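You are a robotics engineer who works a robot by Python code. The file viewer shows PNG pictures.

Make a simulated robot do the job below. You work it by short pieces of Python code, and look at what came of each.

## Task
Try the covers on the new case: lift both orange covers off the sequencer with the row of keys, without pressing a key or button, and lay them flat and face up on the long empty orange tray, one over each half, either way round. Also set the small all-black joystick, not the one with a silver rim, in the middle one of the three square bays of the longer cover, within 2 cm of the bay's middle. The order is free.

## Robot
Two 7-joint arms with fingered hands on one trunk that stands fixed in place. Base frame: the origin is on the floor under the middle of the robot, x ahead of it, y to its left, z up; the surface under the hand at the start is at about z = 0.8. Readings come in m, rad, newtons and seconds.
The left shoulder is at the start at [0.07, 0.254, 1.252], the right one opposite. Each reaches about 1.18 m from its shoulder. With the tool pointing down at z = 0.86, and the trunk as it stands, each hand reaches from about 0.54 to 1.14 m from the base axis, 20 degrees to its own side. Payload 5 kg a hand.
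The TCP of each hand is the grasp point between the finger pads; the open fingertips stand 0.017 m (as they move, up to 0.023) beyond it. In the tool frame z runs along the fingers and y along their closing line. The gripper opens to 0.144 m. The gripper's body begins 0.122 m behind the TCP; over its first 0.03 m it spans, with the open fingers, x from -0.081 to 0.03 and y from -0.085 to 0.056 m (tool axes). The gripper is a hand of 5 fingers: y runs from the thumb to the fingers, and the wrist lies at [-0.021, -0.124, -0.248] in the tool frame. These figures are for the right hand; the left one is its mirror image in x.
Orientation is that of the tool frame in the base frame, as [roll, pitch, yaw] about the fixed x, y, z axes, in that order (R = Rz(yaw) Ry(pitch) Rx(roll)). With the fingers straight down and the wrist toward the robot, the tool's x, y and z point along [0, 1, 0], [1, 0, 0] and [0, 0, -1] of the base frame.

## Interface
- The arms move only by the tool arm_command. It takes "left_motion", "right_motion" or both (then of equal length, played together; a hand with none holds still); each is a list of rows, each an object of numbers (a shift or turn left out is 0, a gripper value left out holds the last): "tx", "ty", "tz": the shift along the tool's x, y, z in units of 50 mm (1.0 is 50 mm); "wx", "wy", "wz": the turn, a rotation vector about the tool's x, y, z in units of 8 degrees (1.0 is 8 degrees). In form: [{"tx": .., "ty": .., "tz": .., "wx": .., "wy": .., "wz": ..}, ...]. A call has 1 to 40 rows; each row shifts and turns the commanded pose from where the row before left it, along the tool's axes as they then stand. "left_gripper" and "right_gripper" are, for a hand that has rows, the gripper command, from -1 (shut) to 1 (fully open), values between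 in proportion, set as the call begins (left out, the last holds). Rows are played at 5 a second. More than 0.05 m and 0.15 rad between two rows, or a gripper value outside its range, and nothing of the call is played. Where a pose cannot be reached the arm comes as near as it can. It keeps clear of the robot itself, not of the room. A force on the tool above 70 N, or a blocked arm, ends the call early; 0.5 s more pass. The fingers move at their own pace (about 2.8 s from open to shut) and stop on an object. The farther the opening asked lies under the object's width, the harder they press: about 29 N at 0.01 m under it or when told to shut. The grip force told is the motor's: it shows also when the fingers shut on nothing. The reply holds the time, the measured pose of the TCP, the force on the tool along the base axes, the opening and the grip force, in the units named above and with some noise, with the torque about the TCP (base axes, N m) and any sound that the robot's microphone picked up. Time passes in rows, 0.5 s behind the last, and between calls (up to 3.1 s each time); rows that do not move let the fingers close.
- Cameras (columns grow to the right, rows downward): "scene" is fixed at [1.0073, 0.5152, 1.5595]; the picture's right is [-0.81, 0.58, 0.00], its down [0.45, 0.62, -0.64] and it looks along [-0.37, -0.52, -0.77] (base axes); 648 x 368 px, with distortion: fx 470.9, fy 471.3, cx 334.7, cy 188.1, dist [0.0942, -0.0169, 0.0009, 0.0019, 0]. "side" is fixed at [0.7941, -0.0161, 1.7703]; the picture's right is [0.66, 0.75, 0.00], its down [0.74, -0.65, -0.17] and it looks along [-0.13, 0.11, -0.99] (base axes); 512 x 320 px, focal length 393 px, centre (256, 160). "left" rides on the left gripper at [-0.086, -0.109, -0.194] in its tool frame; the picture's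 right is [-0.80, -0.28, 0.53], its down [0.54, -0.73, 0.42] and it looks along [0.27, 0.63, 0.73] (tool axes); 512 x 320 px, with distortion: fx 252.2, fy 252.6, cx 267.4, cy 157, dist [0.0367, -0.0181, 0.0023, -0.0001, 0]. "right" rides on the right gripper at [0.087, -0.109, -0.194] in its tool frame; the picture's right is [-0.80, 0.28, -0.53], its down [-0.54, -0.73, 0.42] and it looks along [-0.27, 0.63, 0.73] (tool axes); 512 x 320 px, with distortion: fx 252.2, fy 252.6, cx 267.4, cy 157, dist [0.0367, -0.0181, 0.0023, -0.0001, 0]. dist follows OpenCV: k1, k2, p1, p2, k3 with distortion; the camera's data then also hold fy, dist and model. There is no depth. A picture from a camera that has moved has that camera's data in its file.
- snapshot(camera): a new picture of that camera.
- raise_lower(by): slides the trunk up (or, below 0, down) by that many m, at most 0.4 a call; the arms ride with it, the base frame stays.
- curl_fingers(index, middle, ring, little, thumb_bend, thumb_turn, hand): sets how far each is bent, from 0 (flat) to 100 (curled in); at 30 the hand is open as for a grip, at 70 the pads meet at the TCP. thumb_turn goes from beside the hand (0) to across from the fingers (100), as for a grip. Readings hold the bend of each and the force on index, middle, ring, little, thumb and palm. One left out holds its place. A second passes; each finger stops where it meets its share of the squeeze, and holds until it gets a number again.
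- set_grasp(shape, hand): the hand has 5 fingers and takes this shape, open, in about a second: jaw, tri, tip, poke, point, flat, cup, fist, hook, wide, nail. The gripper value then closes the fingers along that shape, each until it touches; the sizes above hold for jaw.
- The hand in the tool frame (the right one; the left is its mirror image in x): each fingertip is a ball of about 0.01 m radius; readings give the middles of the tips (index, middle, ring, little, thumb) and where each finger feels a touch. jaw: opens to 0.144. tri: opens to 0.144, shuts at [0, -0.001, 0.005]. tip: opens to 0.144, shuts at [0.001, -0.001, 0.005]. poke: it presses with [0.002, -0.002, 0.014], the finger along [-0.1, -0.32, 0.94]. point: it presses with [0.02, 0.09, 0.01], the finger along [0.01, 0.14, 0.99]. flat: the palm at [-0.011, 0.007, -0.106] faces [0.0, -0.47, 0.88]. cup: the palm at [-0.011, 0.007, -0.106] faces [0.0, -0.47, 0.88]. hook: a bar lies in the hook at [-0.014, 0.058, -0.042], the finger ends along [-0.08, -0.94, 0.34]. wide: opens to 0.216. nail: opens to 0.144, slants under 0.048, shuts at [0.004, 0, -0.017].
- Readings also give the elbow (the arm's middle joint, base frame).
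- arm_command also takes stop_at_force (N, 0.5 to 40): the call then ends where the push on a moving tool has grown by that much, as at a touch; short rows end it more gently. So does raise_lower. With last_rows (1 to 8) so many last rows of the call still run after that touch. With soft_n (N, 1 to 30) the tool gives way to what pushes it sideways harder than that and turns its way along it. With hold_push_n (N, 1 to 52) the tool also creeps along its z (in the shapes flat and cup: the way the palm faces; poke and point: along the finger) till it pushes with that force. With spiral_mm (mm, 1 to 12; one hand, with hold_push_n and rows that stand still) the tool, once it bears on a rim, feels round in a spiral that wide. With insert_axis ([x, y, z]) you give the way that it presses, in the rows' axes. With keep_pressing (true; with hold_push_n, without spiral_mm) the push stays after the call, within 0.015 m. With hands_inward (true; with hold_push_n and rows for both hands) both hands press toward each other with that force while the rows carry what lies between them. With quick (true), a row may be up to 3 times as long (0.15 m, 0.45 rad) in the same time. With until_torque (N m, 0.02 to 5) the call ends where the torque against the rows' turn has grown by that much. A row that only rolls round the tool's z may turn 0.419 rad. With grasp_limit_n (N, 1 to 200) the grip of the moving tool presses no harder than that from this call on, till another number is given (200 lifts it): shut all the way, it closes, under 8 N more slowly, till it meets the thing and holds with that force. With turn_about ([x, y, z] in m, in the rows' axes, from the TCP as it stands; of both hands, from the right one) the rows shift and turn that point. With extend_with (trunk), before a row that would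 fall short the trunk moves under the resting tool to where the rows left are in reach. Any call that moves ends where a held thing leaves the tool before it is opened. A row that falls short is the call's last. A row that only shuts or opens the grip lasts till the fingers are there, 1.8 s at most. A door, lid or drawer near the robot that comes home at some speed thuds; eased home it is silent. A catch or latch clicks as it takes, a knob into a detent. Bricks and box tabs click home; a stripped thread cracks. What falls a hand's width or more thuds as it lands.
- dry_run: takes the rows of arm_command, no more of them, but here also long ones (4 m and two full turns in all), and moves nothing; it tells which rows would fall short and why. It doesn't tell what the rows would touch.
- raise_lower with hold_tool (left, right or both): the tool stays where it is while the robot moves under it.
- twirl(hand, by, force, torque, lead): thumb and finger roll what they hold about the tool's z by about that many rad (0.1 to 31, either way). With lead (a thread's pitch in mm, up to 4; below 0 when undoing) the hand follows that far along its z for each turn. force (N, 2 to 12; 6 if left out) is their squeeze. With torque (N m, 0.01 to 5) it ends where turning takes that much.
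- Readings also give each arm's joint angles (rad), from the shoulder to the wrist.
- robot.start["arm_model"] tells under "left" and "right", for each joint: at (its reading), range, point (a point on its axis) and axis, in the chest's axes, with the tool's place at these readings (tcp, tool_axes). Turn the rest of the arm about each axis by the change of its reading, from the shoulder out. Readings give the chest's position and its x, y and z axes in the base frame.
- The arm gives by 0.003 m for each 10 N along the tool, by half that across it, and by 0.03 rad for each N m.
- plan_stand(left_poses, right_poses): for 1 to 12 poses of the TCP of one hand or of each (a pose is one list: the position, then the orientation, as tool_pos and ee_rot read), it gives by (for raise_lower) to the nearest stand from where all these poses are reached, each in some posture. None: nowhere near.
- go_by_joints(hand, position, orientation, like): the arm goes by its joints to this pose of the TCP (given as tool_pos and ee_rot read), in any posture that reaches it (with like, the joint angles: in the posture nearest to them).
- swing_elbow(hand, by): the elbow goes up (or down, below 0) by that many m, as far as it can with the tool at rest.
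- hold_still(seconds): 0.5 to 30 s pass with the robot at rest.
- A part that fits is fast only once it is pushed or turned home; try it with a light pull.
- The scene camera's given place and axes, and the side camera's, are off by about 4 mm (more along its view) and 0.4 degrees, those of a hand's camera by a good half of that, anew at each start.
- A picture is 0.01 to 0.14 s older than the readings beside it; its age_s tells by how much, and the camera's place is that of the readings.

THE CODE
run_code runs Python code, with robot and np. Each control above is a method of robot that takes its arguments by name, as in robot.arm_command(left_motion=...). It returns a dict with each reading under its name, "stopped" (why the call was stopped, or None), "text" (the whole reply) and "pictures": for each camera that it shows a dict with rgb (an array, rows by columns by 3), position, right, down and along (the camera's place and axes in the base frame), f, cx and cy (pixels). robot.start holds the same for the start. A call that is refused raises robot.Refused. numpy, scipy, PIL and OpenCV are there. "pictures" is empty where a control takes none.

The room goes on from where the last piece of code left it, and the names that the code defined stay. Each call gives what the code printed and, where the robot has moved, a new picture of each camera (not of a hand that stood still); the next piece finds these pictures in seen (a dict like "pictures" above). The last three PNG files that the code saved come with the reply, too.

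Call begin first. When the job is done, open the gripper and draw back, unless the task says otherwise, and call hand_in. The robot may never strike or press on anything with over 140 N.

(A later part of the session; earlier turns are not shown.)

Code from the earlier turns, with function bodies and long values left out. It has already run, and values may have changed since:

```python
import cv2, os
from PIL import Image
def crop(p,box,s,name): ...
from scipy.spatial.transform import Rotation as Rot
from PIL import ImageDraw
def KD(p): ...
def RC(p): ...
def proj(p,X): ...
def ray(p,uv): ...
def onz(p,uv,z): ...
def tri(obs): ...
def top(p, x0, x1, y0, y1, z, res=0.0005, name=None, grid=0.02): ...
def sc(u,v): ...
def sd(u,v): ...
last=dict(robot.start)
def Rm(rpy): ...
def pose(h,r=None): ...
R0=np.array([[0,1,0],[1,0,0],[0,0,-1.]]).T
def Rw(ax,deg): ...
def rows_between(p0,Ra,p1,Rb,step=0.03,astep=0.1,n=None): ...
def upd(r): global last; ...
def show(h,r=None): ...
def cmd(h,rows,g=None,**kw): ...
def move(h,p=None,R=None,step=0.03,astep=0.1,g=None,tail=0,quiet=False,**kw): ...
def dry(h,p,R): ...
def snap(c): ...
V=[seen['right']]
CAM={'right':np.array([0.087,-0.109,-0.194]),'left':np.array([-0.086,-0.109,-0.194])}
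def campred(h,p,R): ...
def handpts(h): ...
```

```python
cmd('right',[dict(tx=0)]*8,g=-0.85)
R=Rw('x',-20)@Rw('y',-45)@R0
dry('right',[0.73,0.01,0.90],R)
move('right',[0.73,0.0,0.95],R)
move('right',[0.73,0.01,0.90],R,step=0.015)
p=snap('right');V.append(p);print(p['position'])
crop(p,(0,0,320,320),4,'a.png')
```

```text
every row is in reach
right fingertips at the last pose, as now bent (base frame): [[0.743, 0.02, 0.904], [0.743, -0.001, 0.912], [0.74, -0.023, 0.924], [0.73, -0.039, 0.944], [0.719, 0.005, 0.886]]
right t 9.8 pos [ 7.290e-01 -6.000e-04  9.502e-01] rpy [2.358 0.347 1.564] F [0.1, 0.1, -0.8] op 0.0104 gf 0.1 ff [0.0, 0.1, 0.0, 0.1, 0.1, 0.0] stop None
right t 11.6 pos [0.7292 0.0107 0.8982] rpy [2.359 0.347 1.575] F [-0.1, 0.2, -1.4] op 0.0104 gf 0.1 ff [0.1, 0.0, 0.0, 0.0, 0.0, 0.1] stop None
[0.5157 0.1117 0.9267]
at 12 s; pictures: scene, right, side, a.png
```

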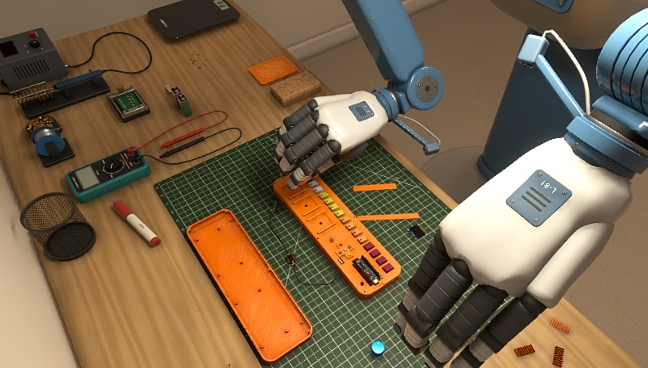

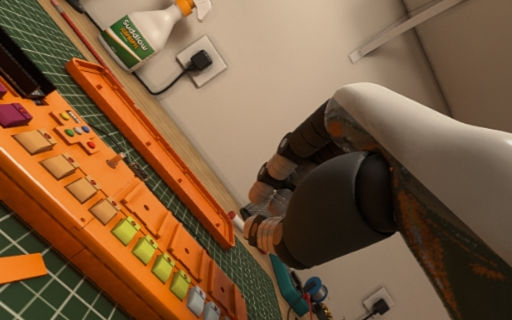

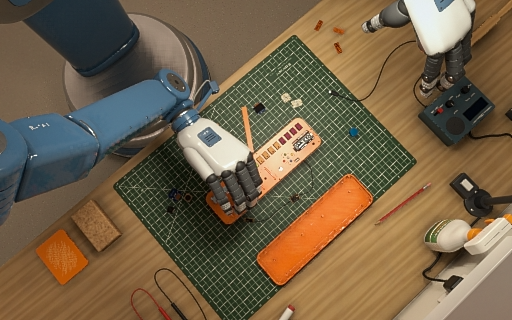

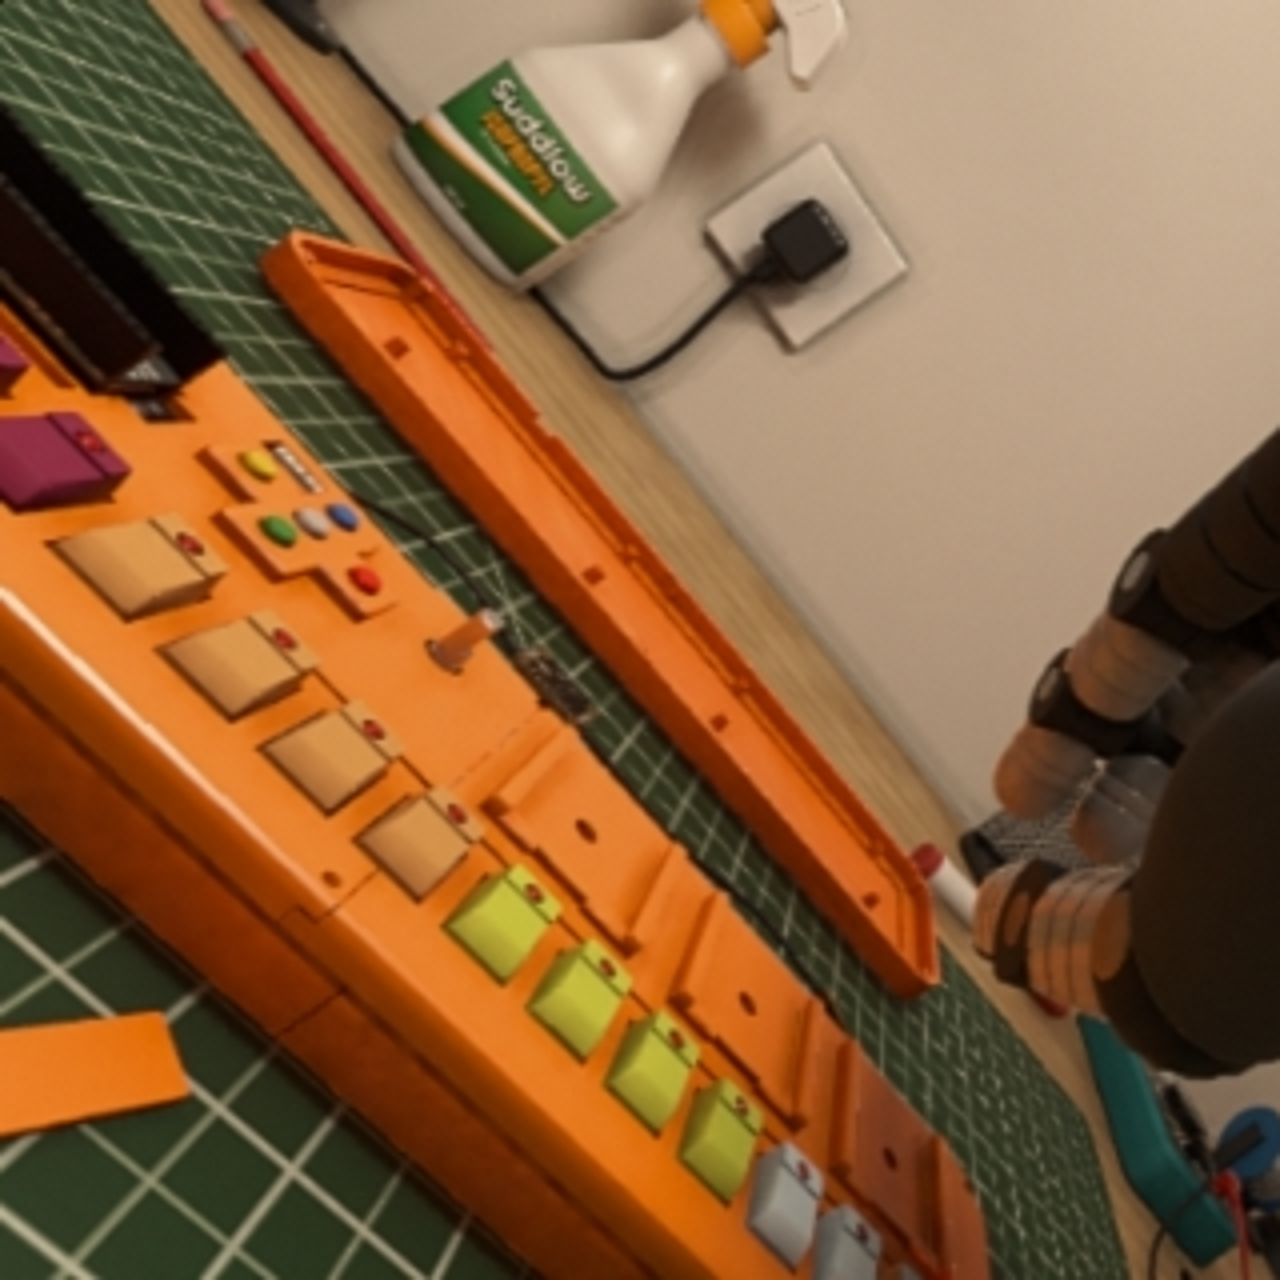

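```python
def plane(p,o,eu,ev,nu,nv,res,name=None,gain=1.0):
    U,Vv=np.meshgrid(np.arange(nu),np.arange(nv))
    X=np.array(o)+res*(U.reshape(-1,1)*np.array(eu)+Vv.reshape(-1,1)*np.array(ev))
    uv=proj(p,X).astype(np.float32)
    im=cv2.remap(p['rgb'],uv[:,0].reshape(U.shape),uv[:,1].reshape(U.shape),cv2.INTER_CUBIC)
    im=(255*(im/255.)**(1/gain)).astype(np.uint8)
    I=Image.fromarray(im)
    if name:I.save(name)
    return I
def un(box0,s): return lambda u,v: np.array([box0[0]+(u+.5)/s-.5,box0[1]+(v+.5)/s-.5])
f0=un((0,30),5);f1=un((0,0),4)
for n,a,b in [('bay3',(634,527),(586,830)),('bay2',(819,637),(746,1002)),('bay1',(990,738),(891,1159)),('screw',(347,650),(331,879)),('red',(380,379),(366,578)),('yellow',(269,311),(259,464)),('green',(288,372),(279,529)),('shafttop',(480,383),(494,620)),('stripA',(322,724),(163,1013)),('stripB',(339,767),(189,1093)),('post1',(805,155),(594,574)),('post2',(980,279),(719,722)),('post3',(1195,431),(871,900))]:
    print(n,tri([(V[0],f0(*a)),(V[1],f1(*b))]))
I=plane(V[1],[0.658,0.16,0.85],[0,-1,0],[0,0,-1],1200,500,0.0001,gain=1.5)
d=ImageDraw.Draw(I)
for z in np.arange(0.805,0.85,0.005): r=(0.85-z)/0.0001; d.line([(0,r),(20,r)],fill='yellow'); d.text((22,r-5),'%.3f'%z,fill='yellow')
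for y in np.arange(0.05,0.16,0.01): c=(0.16-y)/0.0001; d.line([(c,0),(c,20)],fill='yellow'); d.text((c,22),'%.3f'%y,fill='yellow')
I.save('a.png')
```

```text
bay3 (array([0.72424047, 0.07680523, 0.82572367]), [array([-0.1, -0.1]), array([0. , 0.1])])
bay2 (array([0.72417592, 0.02556929, 0.82570799]), [array([-0.1, -0.1]), array([0. , 0.2])])
bay1 (array([ 0.72376345, -0.02645723,  0.82626075]), [array([0. , 0.1]), array([-0. , -0.2])])
screw (array([0.66428829, 0.10186781, 0.82441976]), [array([-0.1, -0.1]), array([0. , 0.2])])
red (array([0.72218588, 0.13880854, 0.8289072 ]), [array([-0.3, -0.3]), array([0.2, 0.6])])
yellow (array([0.72270767, 0.16440563, 0.82878191]), [array([-0.2, -0.2]), array([0.1, 0.4])])
green (array([0.71192359, 0.15172201, 0.82876094]), [array([-0.3, -0.2]), array([0.1, 0.4])])
shafttop (array([0.7297297 , 0.12058052, 0.83806733]), [array([-0.1, -0.1]), array([0.1, 0.2])])
stripA (array([0.65455986, 0.10066138, 0.80344872]), [array([-0.2, -0.2]), array([0.1, 0.6])])
stripB (array([0.64772005, 0.0914269 , 0.80414856]), [array([-0., -0.]), array([0. , 0.1])])
post1 (array([0.88168171, 0.12058698, 0.81051101]), [array([-0.2, -0.3]), array([0.1, 0.4])])
post2 (array([0.88211115, 0.05461723, 0.81006749]), [array([-0.1, -0.1]), array([0. , 0.2])])
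post3 (array([ 0.88184499, -0.03524559,  0.81056124]), [array([-0. , -0.1]), array([0. , 0.1])])
at 12 s; pictures: a.png
```

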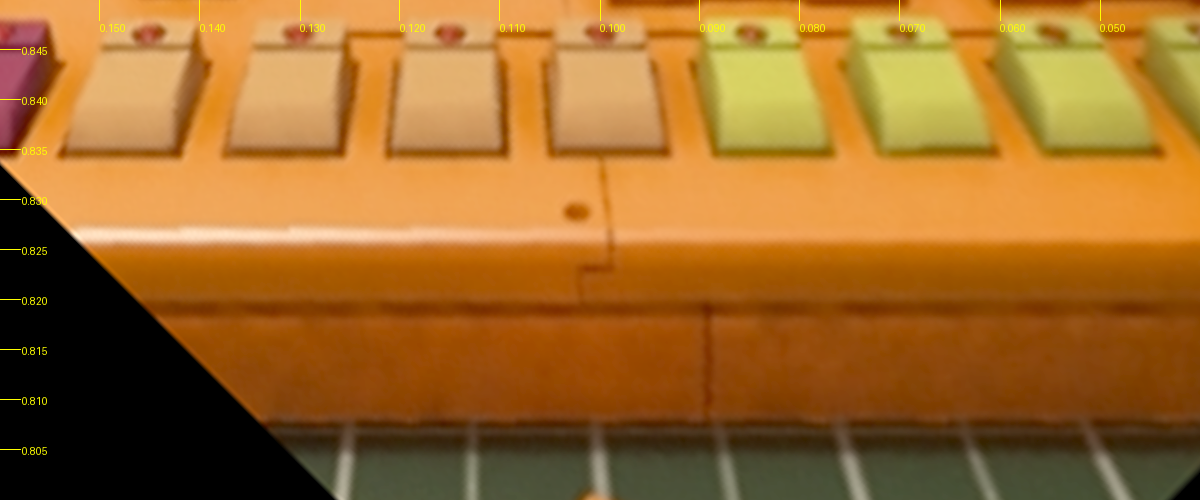

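```python
move('right',[0.72,0.0,0.95],None)
move('right',[0.705,-0.07,0.95],R0)
def look(h,p,R=R0,step=0.02):
    move(h,p,R,step=step,tail=1,quiet=True)
    robot.hold_still(seconds=0.5)
    r=upd(robot.snapshot(camera=h)); c=r['pictures'][h]
    c=dict(c); c['tp'],c['tR']=pose(h); c['h']=h
    V.append(c); print(len(V)-1,c['position'],c['tp']); return c
look('right',[0.705,-0.07,0.88]); look('right',[0.705,0.07,0.88]); look('right',[0.80,0.0,0.88]); look('right',[0.893,0.07,0.88]); look('right',[0.893,-0.07,0.88])
im=np.vstack([np.hstack([V[2]['rgb'],V[3]['rgb']]),np.hstack([V[6]['rgb'],V[5]['rgb']]),np.hstack([V[4]['rgb'],V[4]['rgb']*0])]);Image.fromarray(im).save('a.png')
print(robot.snapshot(camera='right').keys())
```

```text
right t 12.5 pos [ 0.7203 -0.0013  0.9521] rpy [2.354 0.352 1.576] F [0.0, 1.0, -0.4] op 0.0104 gf 0.0 ff [0.0, 0.1, 0.0, 0.1, 0.1, 0.1] stop None
right t 14.8 pos [ 0.7055 -0.0677  0.9487] rpy [-3.141e+00 -3.000e-03  1.575e+00] F [0.6, 0.9, -0.1] op 0.0104 gf 0.0 ff [0.0, 0.0, 0.0, 0.0, 0.1, 0.0] stop None
2 [0.5946 0.0143 1.074 ] [ 0.7022 -0.0723  0.8796]
3 [0.5989 0.1595 1.0722] [0.7072 0.0715 0.8782]
4 [0.6903 0.0853 1.075 ] [ 0.8021 -0.0018  0.8811]
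5 [0.7831 0.1591 1.0751] [0.8914 0.073  0.8808]
6 [0.7851 0.0144 1.0728] [ 0.8953 -0.0721  0.8795]
dict_keys(['stopped', 'text', 'taken', 'pictures'])
at 27 s; pictures: scene, right, side, a.png
```

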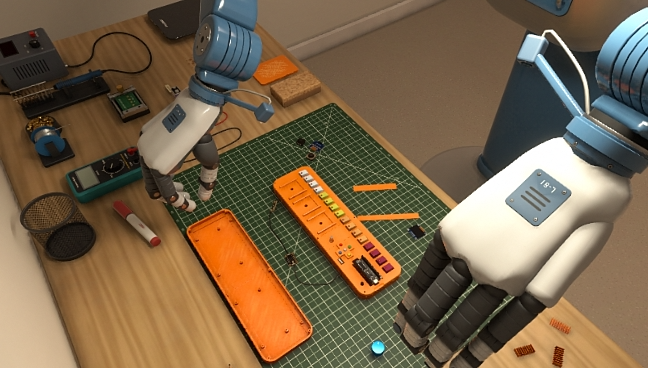

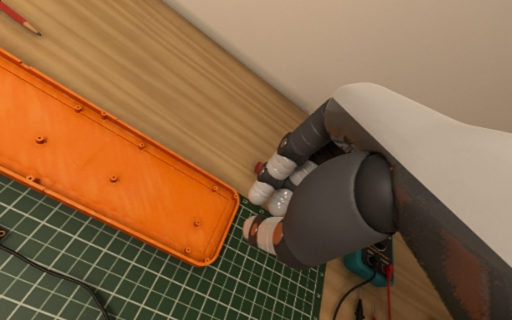

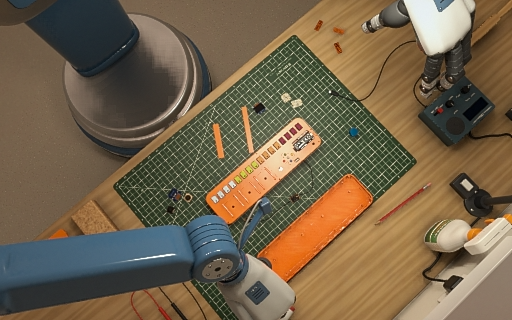

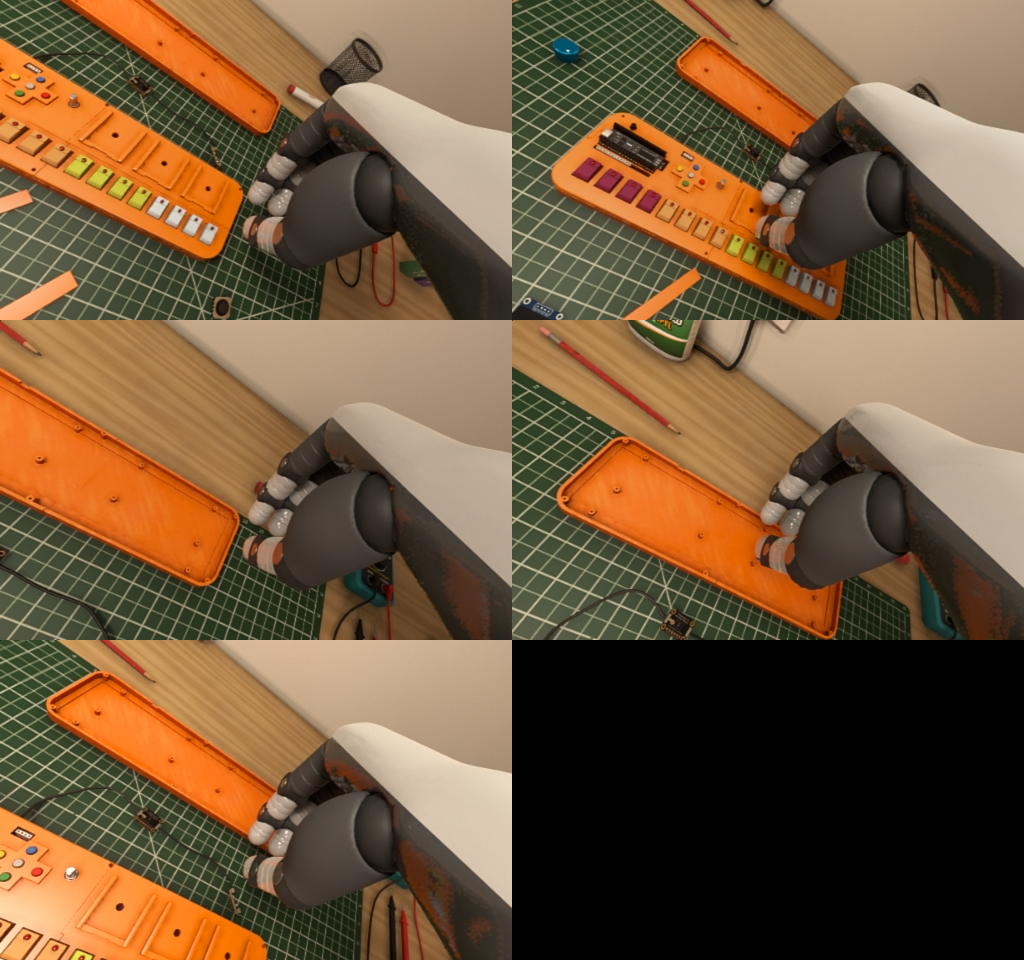

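```python
A=[]
for i in range(6):
    r=upd(robot.hold_still(seconds=0.5)); A.append(list(r['right_tool_pos'])+list(Rot.from_matrix(R0.T@Rm(r['right_ee_rot'])).as_rotvec()))
print(np.round(A,4),np.std(A,0))
print([snap('right')['position'] for i in range(4)])
ims=[top(V[i],0.645,0.765,-0.08,0.26,0.825,res=0.00025,grid=0.01) for i in (2,3)]
Image.fromarray(np.vstack(ims)).save('a.png')
ims=[top(V[i],0.83,0.95,-0.08,0.26,0.816,res=0.00025,grid=0.01) for i in (6,5)]
Image.fromarray(np.vstack(ims)).save('b.png')
```

```text
[[ 0.8953 -0.0725  0.8796 -0.0016 -0.      0.0028]
 [ 0.8952 -0.0725  0.8796 -0.0016 -0.      0.0028]
 [ 0.8952 -0.0725  0.8796 -0.0016 -0.      0.0028]
 [ 0.8952 -0.0725  0.8796 -0.0016 -0.      0.0028]
 [ 0.8952 -0.0725  0.8796 -0.0016 -0.      0.0028]
 [ 0.8952 -0.0725  0.8796 -0.0016 -0.      0.0028]] [3.72677996e-05 0.00000000e+00 0.00000000e+00 0.00000000e+00
 0.00000000e+00 4.33680869e-19]
[array([0.785 , 0.0145, 1.0728]), array([0.785 , 0.0145, 1.0728]), array([0.785 , 0.0145, 1.0728]), array([0.785 , 0.0145, 1.0728])]
at 30 s; pictures: scene, side, a.png, b.png
```

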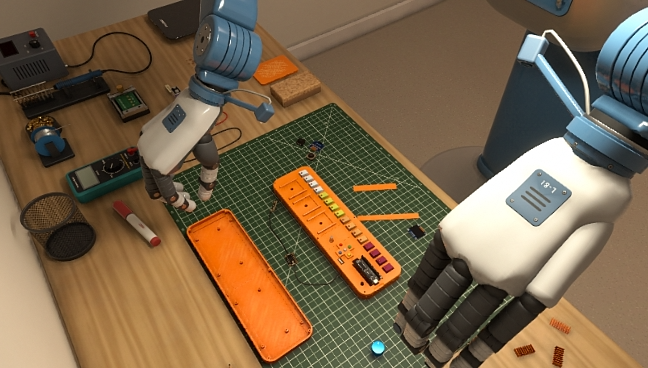

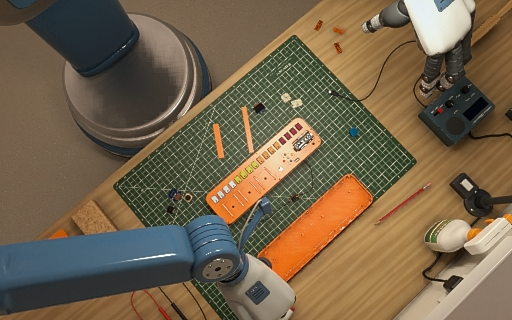

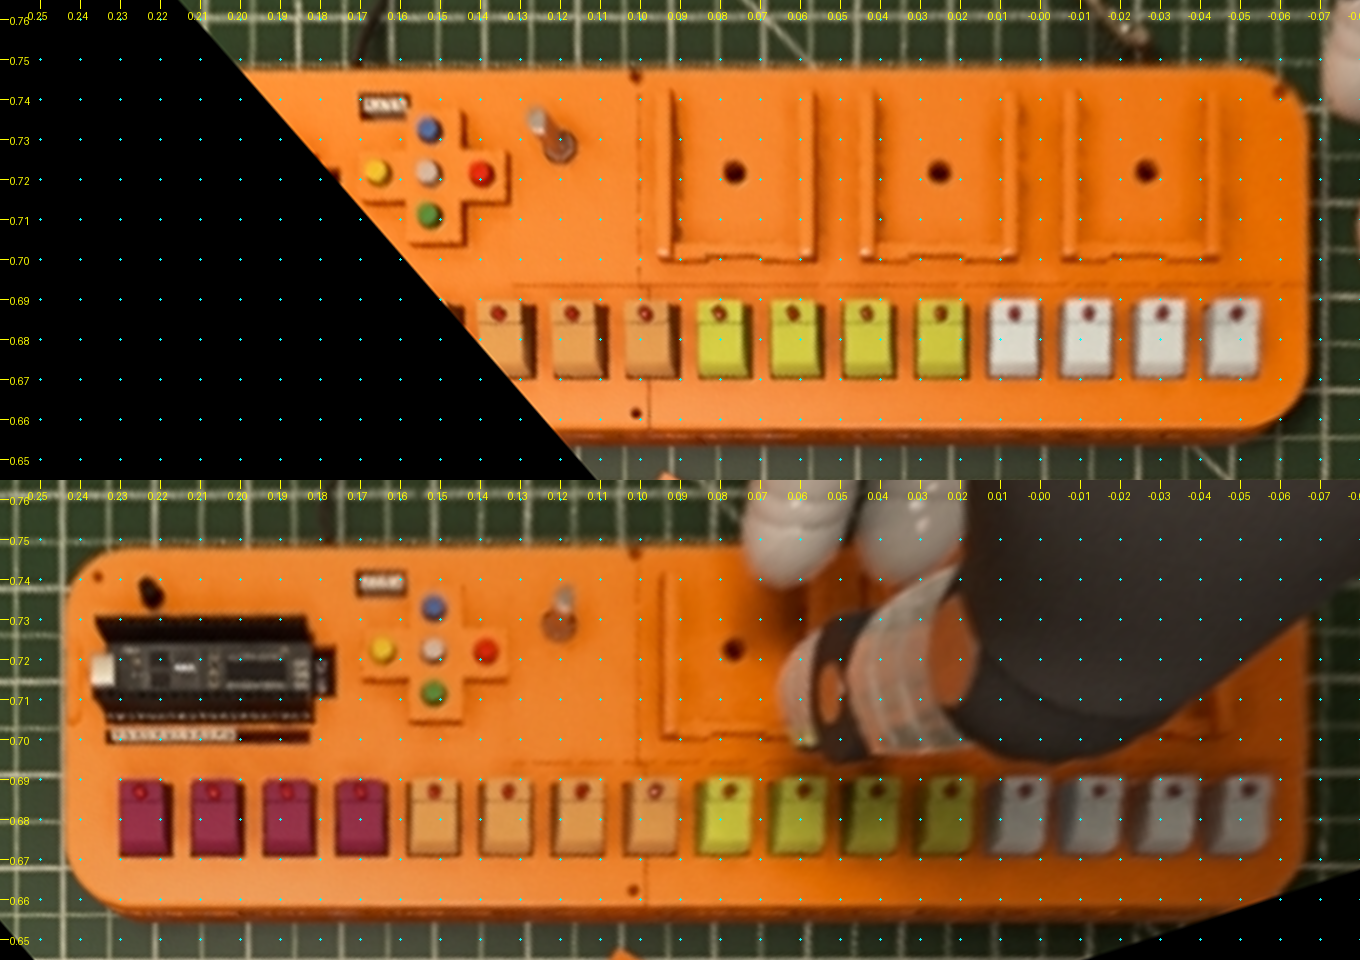

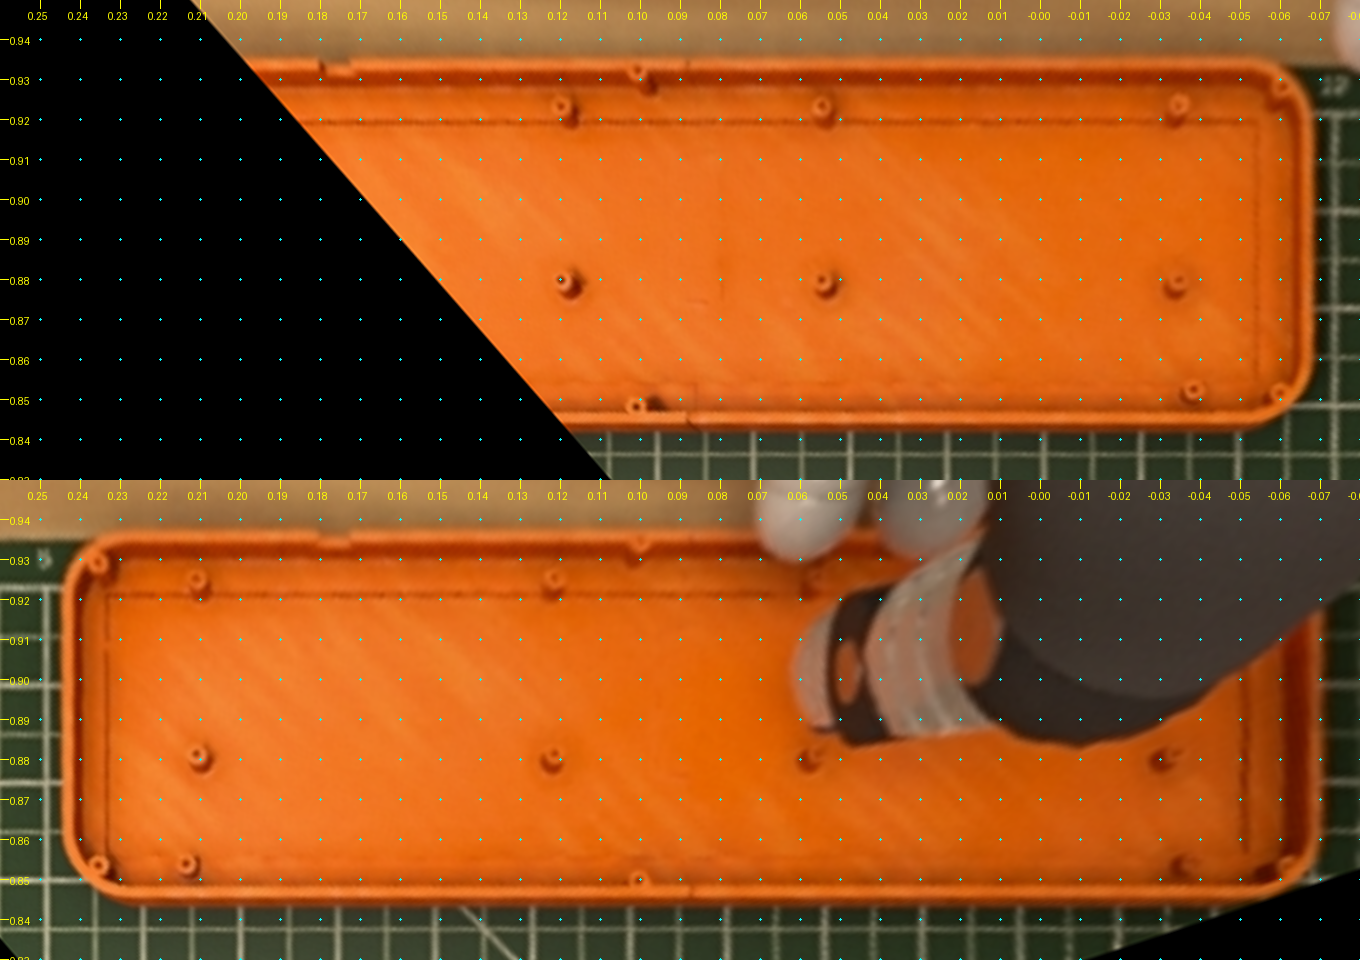

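```python
move('right',[0.88,-0.07,0.93],R0,quiet=True)
move('right',[0.66,-0.20,0.93],R0,quiet=True)
look('right',[0.66,-0.21,0.89])
crop(V[-1],(100,130,280,290),6,'a.png')
r=upd(robot.set_grasp(shape='tri',hand='left'))
print(r['left_fingertips'],r['left_opening'],r['left_bend'])
for g in [0.7,0.5,0.35,0.25,0.15]:
    r=cmd('left',[dict(tx=0)]*3,g=g); print(g,r['left_fingertips'],r['left_opening'],r['left_bend'])
```

```text
7 [ 0.5521 -0.1255  1.0829] [ 0.6615 -0.2114  0.8881]
[[-0.0115, 0.0804, 0.0055], [0.0127, 0.0818, 0.0054], [0.035, -0.0104, -0.0758], [0.0521, -0.012, -0.0816], [-0.0001, -0.0827, 0.0031]] 0.1418 [31.0, 30.0, 93.0, 93.0, 31.0, 97.0]
0.7 [[-0.012, 0.0705, 0.0062], [0.0133, 0.0713, 0.0052], [0.0354, -0.01, -0.0783], [0.0506, -0.0119, -0.0886], [-0.0007, -0.0723, 0.0038]] 0.1226 [36.0, 36.0, 95.0, 96.0, 36.0, 98.0]
0.5 [[-0.013, 0.0643, 0.0053], [0.0129, 0.0633, 0.0052], [0.0354, -0.01, -0.0783], [0.0519, -0.0114, -0.0882], [-0.0007, -0.0656, 0.0042]] 0.1089 [40.0, 40.0, 95.0, 96.0, 40.0, 99.0]
0.35 [[-0.0122, 0.0569, 0.006], [0.0137, 0.0576, 0.0041], [0.0344, -0.0104, -0.0796], [0.0515, -0.012, -0.0878], [-0.0007, -0.0595, 0.0043]] 0.0974 [43.0, 43.0, 95.0, 96.0, 43.0, 99.0]
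0.25 [[-0.0123, 0.0553, 0.0064], [0.0137, 0.0546, 0.0045], [0.0344, -0.0104, -0.0796], [0.0515, -0.012, -0.0878], [0.0007, -0.0561, 0.0052]] 0.0903 [45.0, 45.0, 95.0, 96.0, 45.0, 99.0]
0.15 [[-0.0114, 0.0506, 0.0056], [0.0128, 0.0502, 0.006], [0.0352, -0.0101, -0.0775], [0.0515, -0.012, -0.0878], [0.0002, -0.0538, 0.0048]] 0.0838 [47.0, 47.0, 95.0, 96.0, 46.0, 100.0]
at 43 s; pictures: scene, right, left, side, a.png
```

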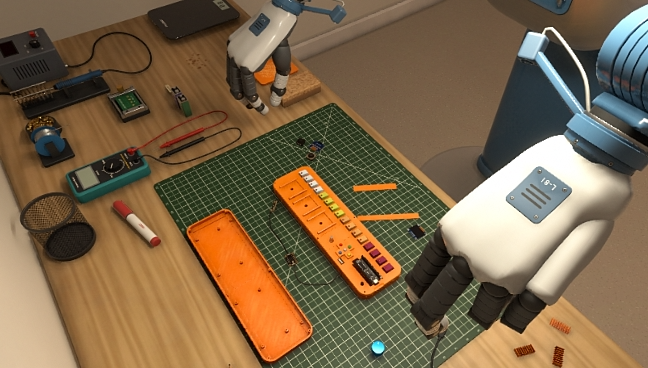

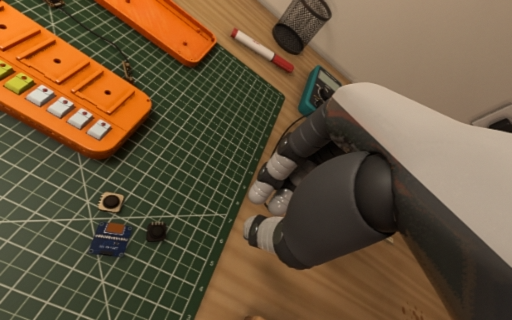

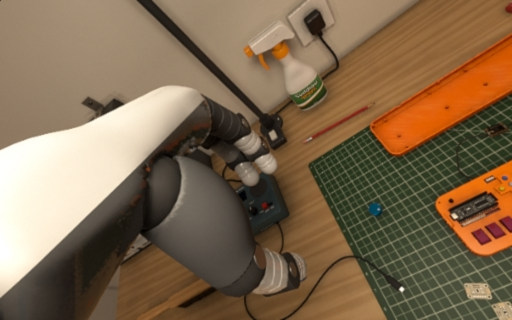

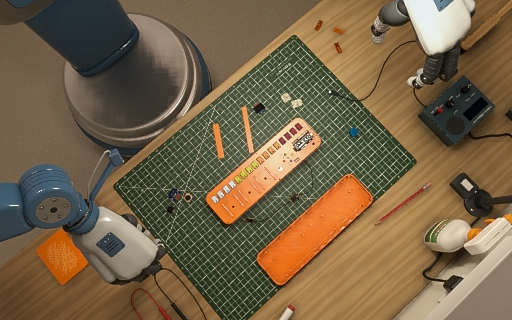

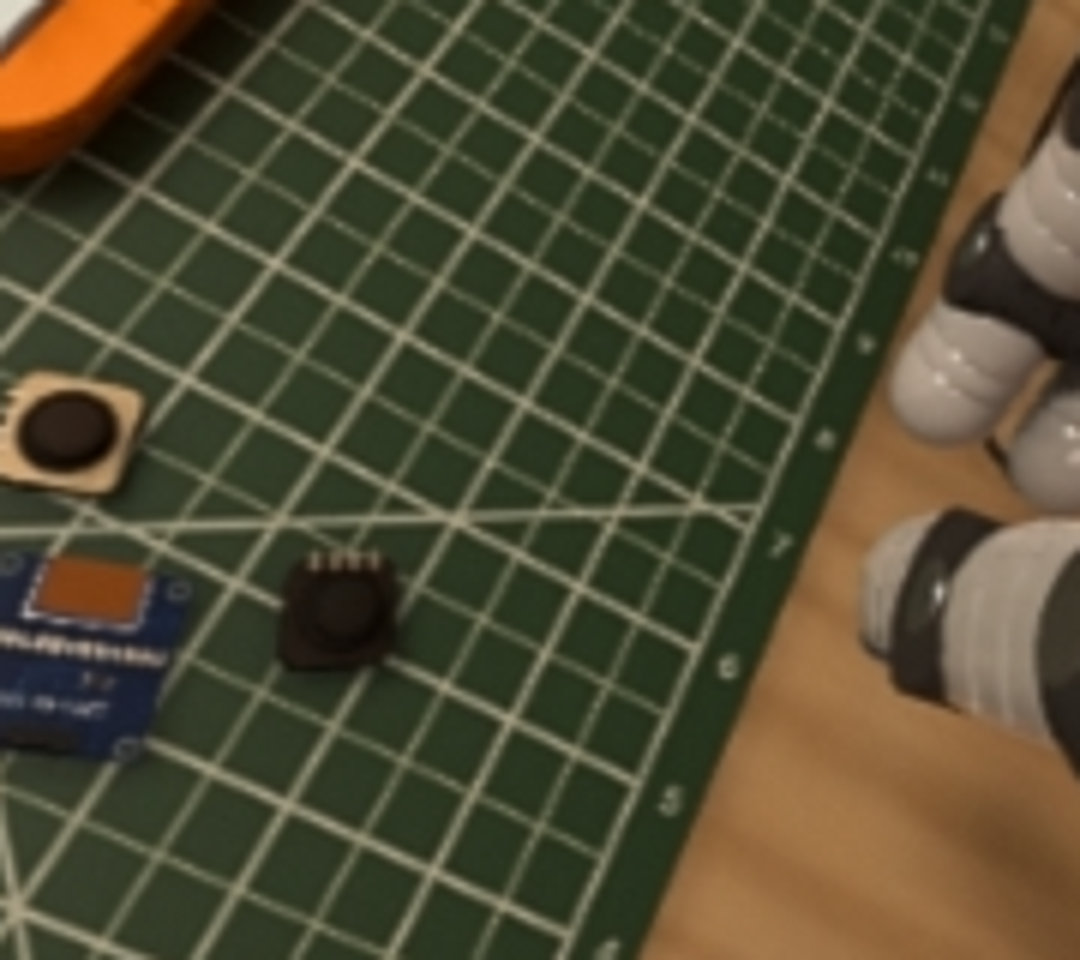

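```python
def tips(h,r=None):
    p,R=pose(h,r); return p+np.array((r or last)[h+'_fingertips'])@R.T
def settle(h,p,R=R0,tol=0.0005,n=4,quiet=False):
    for i in range(n):
        p0,Ra=pose(h)
        e=np.linalg.norm(p0-np.array(p)); a=np.linalg.norm(Rot.from_matrix(Ra.T@R).as_rotvec())
        if e<tol and a<0.004: break
        r=move(h,p,R,step=0.005,tail=1,quiet=True)
        if r['stopped']: print('STOP',r['stopped']);break
    if not quiet: show(h)
cmd('left',[dict(tx=0)]*6,g=-0.75)
move('left',[0.71,0.29,0.93],R0)
look('left',[0.71,0.29,0.88])
move('left',[0.71,0.29,0.835],R0,step=0.015)
r=cmd('left',[dict(tz=0.04)]*14,stop_at_force=2.5); show('left'); print(tips('left').round(4)); print(r['text'])
r=upd(robot.hold_still(seconds=1)); show('left')
move('left',[0.71,0.29,0.88],R0,step=0.015)
```

```text
left t 47.1 pos [0.7089 0.2888 0.9301] rpy [-3.139e+00 -1.000e-03  1.570e+00] F [0.1, 0.2, -1.2] op 0.0168 gf 0.1 ff [0.0, 0.0, 0.0, 0.0, 0.0, 0.0] stop None
8 [0.5995 0.2049 1.0726] [0.7106 0.2905 0.8801]
left t 49.9 pos [0.7109 0.2904 0.833 ] rpy [-3.140e+00 -3.000e-03  1.575e+00] F [-0.5, -0.7, -0.6] op 0.0168 gf 0.1 ff [0.1, 0.1, 0.0, 0.0, 0.0, 0.0] stop None
left t 52.2 pos [0.7102 0.2914 0.8207] rpy [-3.140e+00 -3.000e-03  1.575e+00] F [-0.5, -0.1, 1.2] op 0.0168 gf 0.1 ff [0.1, 0.0, 0.0, 0.0, 0.8, 0.1] stop stopped in row 9 (left hand): the force on the tool changed by as much as was asked; the commanded pose now lies on the row's line, as far along as the tool got
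[[0.7299 0.2805 0.8141]
 [0.7292 0.303  0.8157]
 [0.7001 0.3263 0.8983]
 [0.6986 0.3419 0.9086]
 [0.6896 0.2911 0.8153]]
clock: 52.2
left_tool_pos: [0.7102, 0.2914, 0.8207]
left_ee_rot: [-3.14, -0.003, 1.575]
left_force: [-0.5, -0.1, 1.2]
left_ft_torque: [0.02, 0.04, -0.01]
left_opening: 0.0168
left_gripper_force: 0.1
left_shape: tri
left_bend: [65.0, 65.0, 95.0, 96.0, 66.0, 100.0]
left_finger forces: [0.1, 0.0, 0.0, 0.0, 0.8, 0.1]
left_fingertips: [[-0.011, 0.0197, 0.0065], [0.0115, 0.0191, 0.005], [0.0352, -0.0101, -0.0775], [0.0508, -0.0115, -0.0877], [-0.0002, -0.0206, 0.0054]]
left_touch: [-, -, -, -, [-0.0048, -0.0254, 0.0182]]
left_joint angles: [0.496, 0.806, -0.599, 2.007, 0.532, -1.382, 0.74]
left_elbow: [0.2571, 0.5787, 0.9683]
right_tool_pos: [0.6619, -0.211, 0.8878]
right_ee_rot: [3.141, -0.001, 1.571]
right_force: [-0.2, -0.8, -0.7]
right_ft_torque: [-0.01, 0.01, -0.03]
right_opening: 0.0104
right_gripper_force: 0.1
right_shape: jaw
right_bend: [67.0, 67.0, 67.0, 67.0, 68.0, 100.0]
right_finger forces: [0.0, 0.0, 0.1, 0.1, 0.0, 0.0]
right_fingertips: [[0.0079, 0.0151, 0.0052], [-0.0151, 0.0157, 0.0054], [-0.0387, 0.0158, 0.0001], [-0.0608, 0.0189, -0.0174], [0.0001, -0.017, 0.0042]]
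right_joint angles: [1.836, 0.892, -2.166, 2.192, -2.382, 1.066, -1.541]
right_elbow: [0.3797, -0.6011, 1.3147]
left joints allow a turn about the tool's z of: [3.84, -0.873]
trunk travel left (down, up): [-0.349, 0.591]
chest position: [0.006, -0.0001, 1.2519]
chest axes: [[1.0, 0.0, -0.005], [0.0, 1.0, -0.0001], [0.005, 0.0001, 1.0]]
stopped in row 9 (left hand): the force on the tool changed by as much as was asked; the commanded pose now lies on the row's line, as far along as the tool got
left t 53.2 pos [0.7097 0.2912 0.8207] rpy [ 3.142e+00 -3.000e-03  1.575e+00] F [0.9, -0.4, 0.4] op 0.0173 gf 0.1 ff [0.0, 0.0, 0.0, 0.0, 0.5, 0.0] stop None
left t 54.5 pos [0.7102 0.2902 0.8785] rpy [3.140e+00 2.000e-03 1.574e+00] F [0.9, -0.8, -0.4] op 0.0172 gf 0.1 ff [0.1, 0.1, 0.0, 0.0, 0.0, 0.0] stop None
at 54 s; pictures: scene, left, side
```

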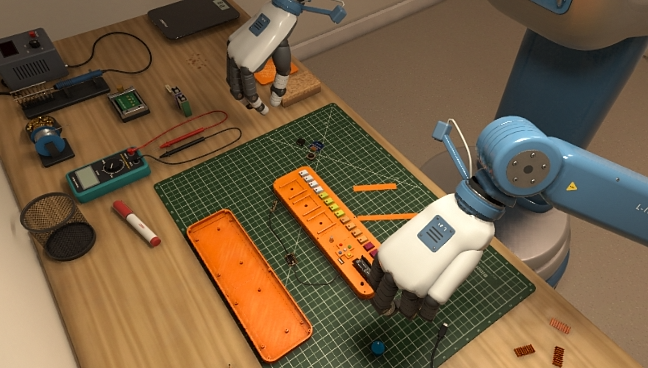

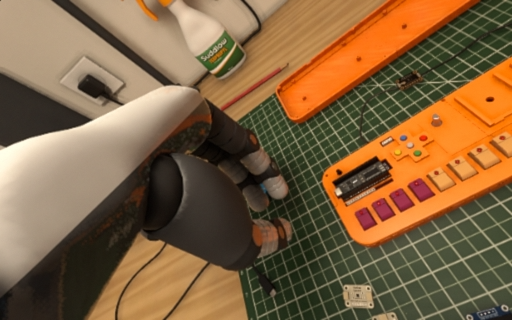

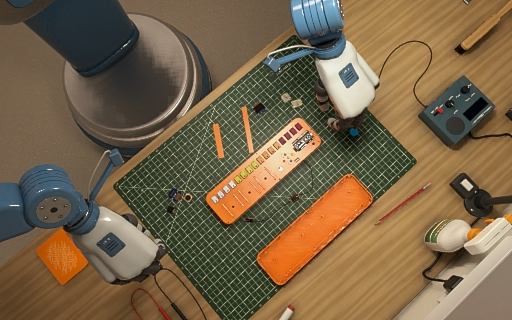

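```python
look('left',[0.703,0.23,0.885]); look('left',[0.89,0.23,0.885]);  look('left',[0.89,0.13,0.885]); look('left',[0.703,0.13,0.885])
ims=[top(V[i],0.645,0.765,-0.08,0.26,0.825,res=0.00025,grid=0.01) for i in (9,12)]
Image.fromarray(np.vstack(ims)).save('a.png')
ims=[top(V[i],0.83,0.95,-0.08,0.26,0.817,res=0.00025,grid=0.01) for i in (10,11)]
Image.fromarray(np.vstack(ims)).save('b.png')
```

```text
9 [0.5937 0.1463 1.0804] [0.7041 0.2317 0.8886]
10 [0.7804 0.1421 1.0778] [0.8902 0.2293 0.8853]
11 [0.7796 0.0417 1.0744] [0.8888 0.1299 0.8824]
12 [0.5925 0.0427 1.0787] [0.701  0.1288 0.8844]
at 65 s; pictures: scene, left, side, a.png, b.png
```

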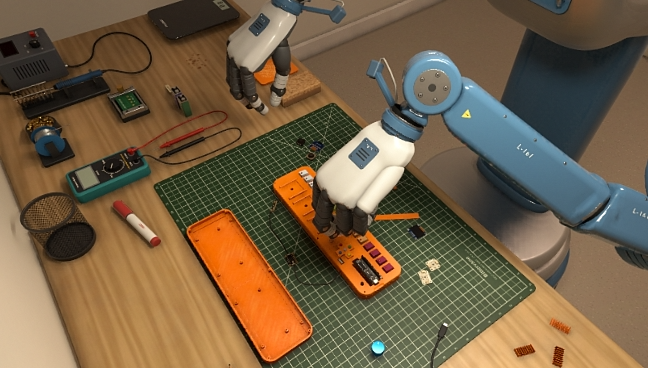

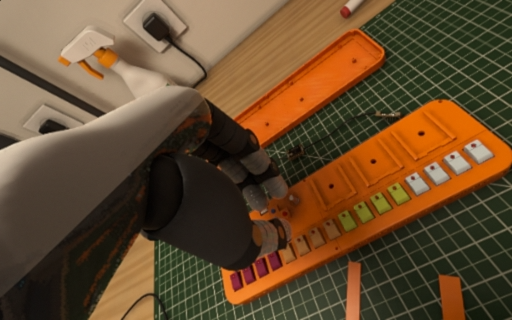

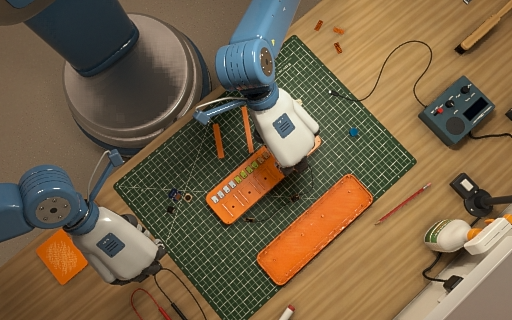

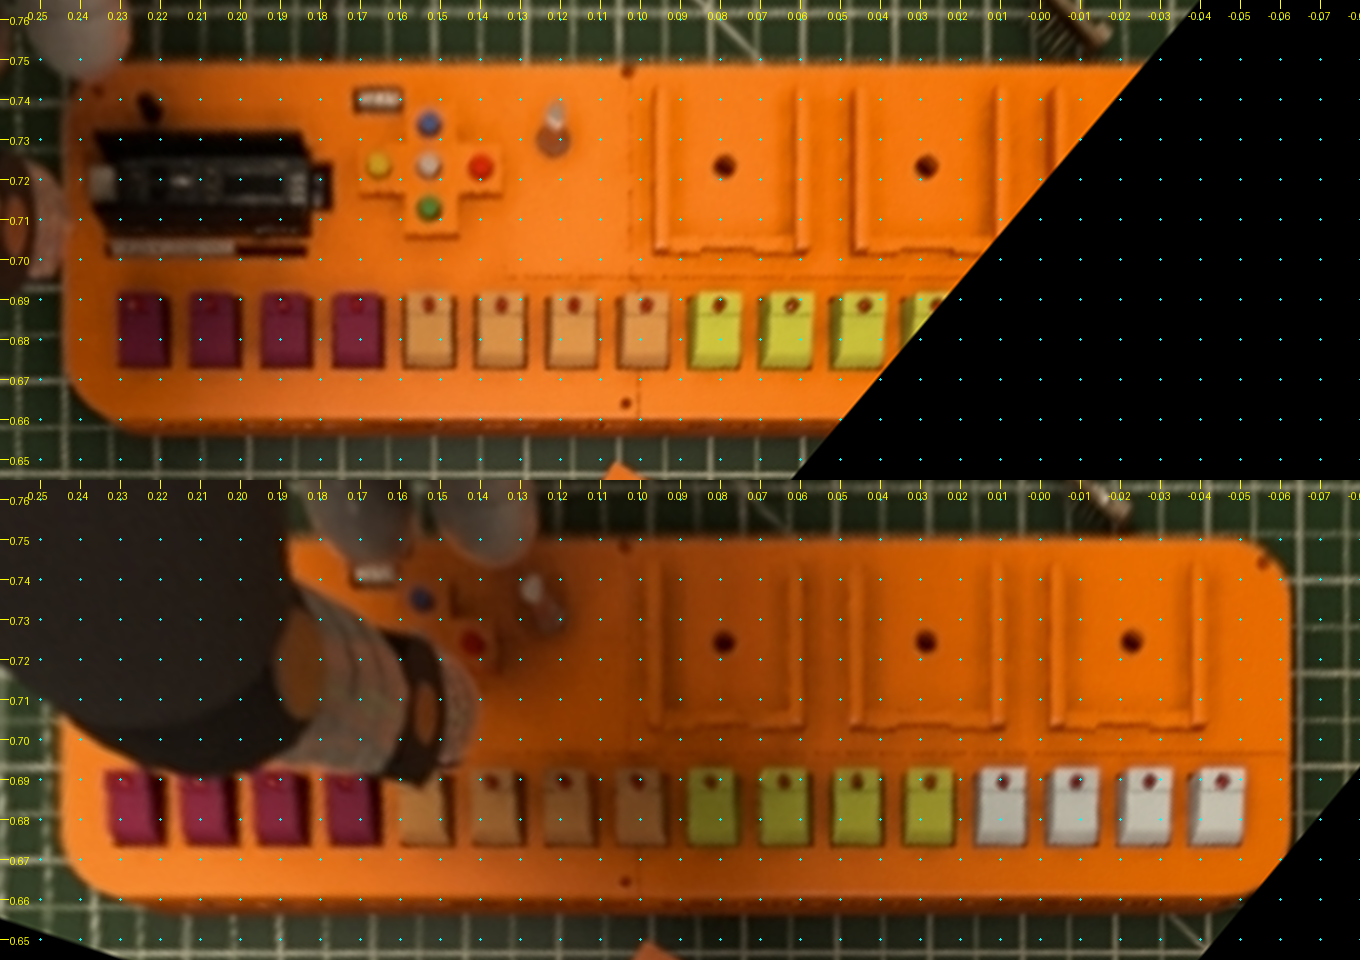

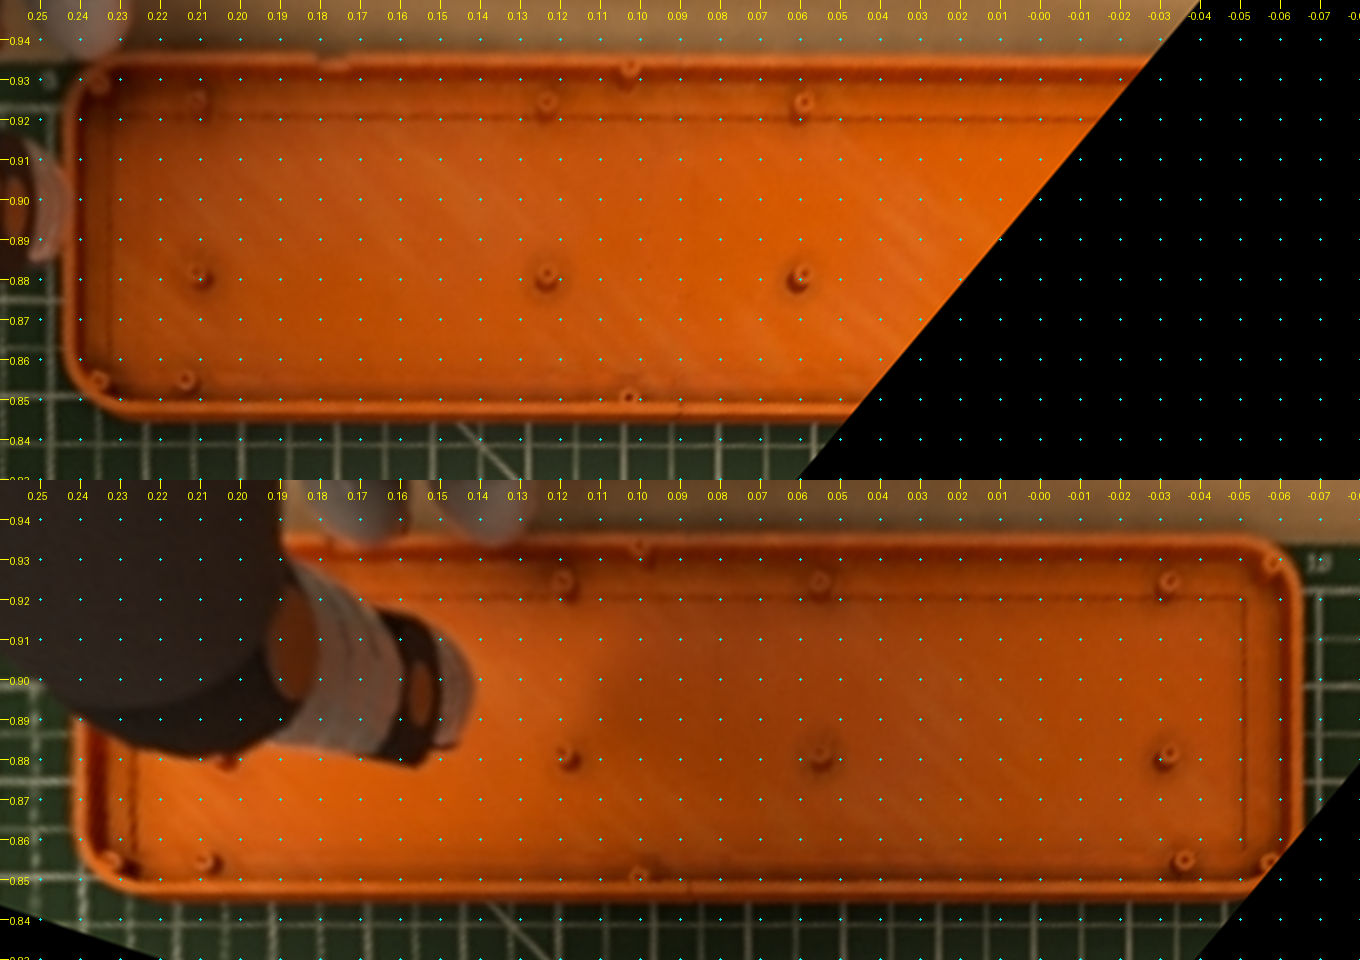

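```python
from scipy.optimize import least_squares
from scipy.ndimage import map_coordinates, gaussian_filter
ZM=0.803
def samp(img,uv): return map_coordinates(img,[uv[:,1],uv[:,0]],order=1,cval=np.nan)
# first: find the grid phase from one view
def profile(p):
    xs=np.arange(0.50,0.93,0.00025); ys=np.arange(-0.19,0.36,0.00025)
    I=np.array(top(p,0.50,0.93,-0.19,0.36,ZM,res=0.0005,grid=0)).astype(float)
    g=cv2.GaussianBlur(I,(0,0),8); m=(g[...,1]>g[...,0]*1.05)&(g[...,1]>30)
    h=(I.mean(2)-g.mean(2))*m
    xs=0.93-0.0005*np.arange(h.shape[0]); ys=0.36-0.0005*np.arange(h.shape[1])
    out=[]
    for prof,c,c0 in((h.sum(1),xs,0.70),(h.sum(0),ys,0.10)):
        ss=np.arange(0.012,0.0135,0.00001)
        F=np.array([np.sum(prof*np.exp(2j*np.pi*(c-c0)/s)) for s in ss]); k=np.argmax(abs(F))
        out.append((round(ss[k],5),round(c0+np.angle(F[k])/2/np.pi*ss[k],4)))
    return out
for i in [0,2,3,7,8,9,12]: print(i,profile(V[i]))
```

```text
0 [(np.float64(0.01273), np.float64(0.7017)), (np.float64(0.01272), np.float64(0.0995))]
2 [(np.float64(0.01272), np.float64(0.6993)), (np.float64(0.0127), np.float64(0.0991))]
3 [(np.float64(0.01264), np.float64(0.7001)), (np.float64(0.01272), np.float64(0.0994))]
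7 [(np.float64(0.01271), np.float64(0.7002)), (np.float64(0.01268), np.float64(0.1001))]
8 [(np.float64(0.01256), np.float64(0.7017)), (np.float64(0.01254), np.float64(0.1041))]
9 [(np.float64(0.0125), np.float64(0.7015)), (np.float64(0.01253), np.float64(0.1021))]
12 [(np.float64(0.01264), np.float64(0.7022)), (np.float64(0.01261), np.float64(0.1024))]
at 65 s; pictures: none, as the robot has not moved
```

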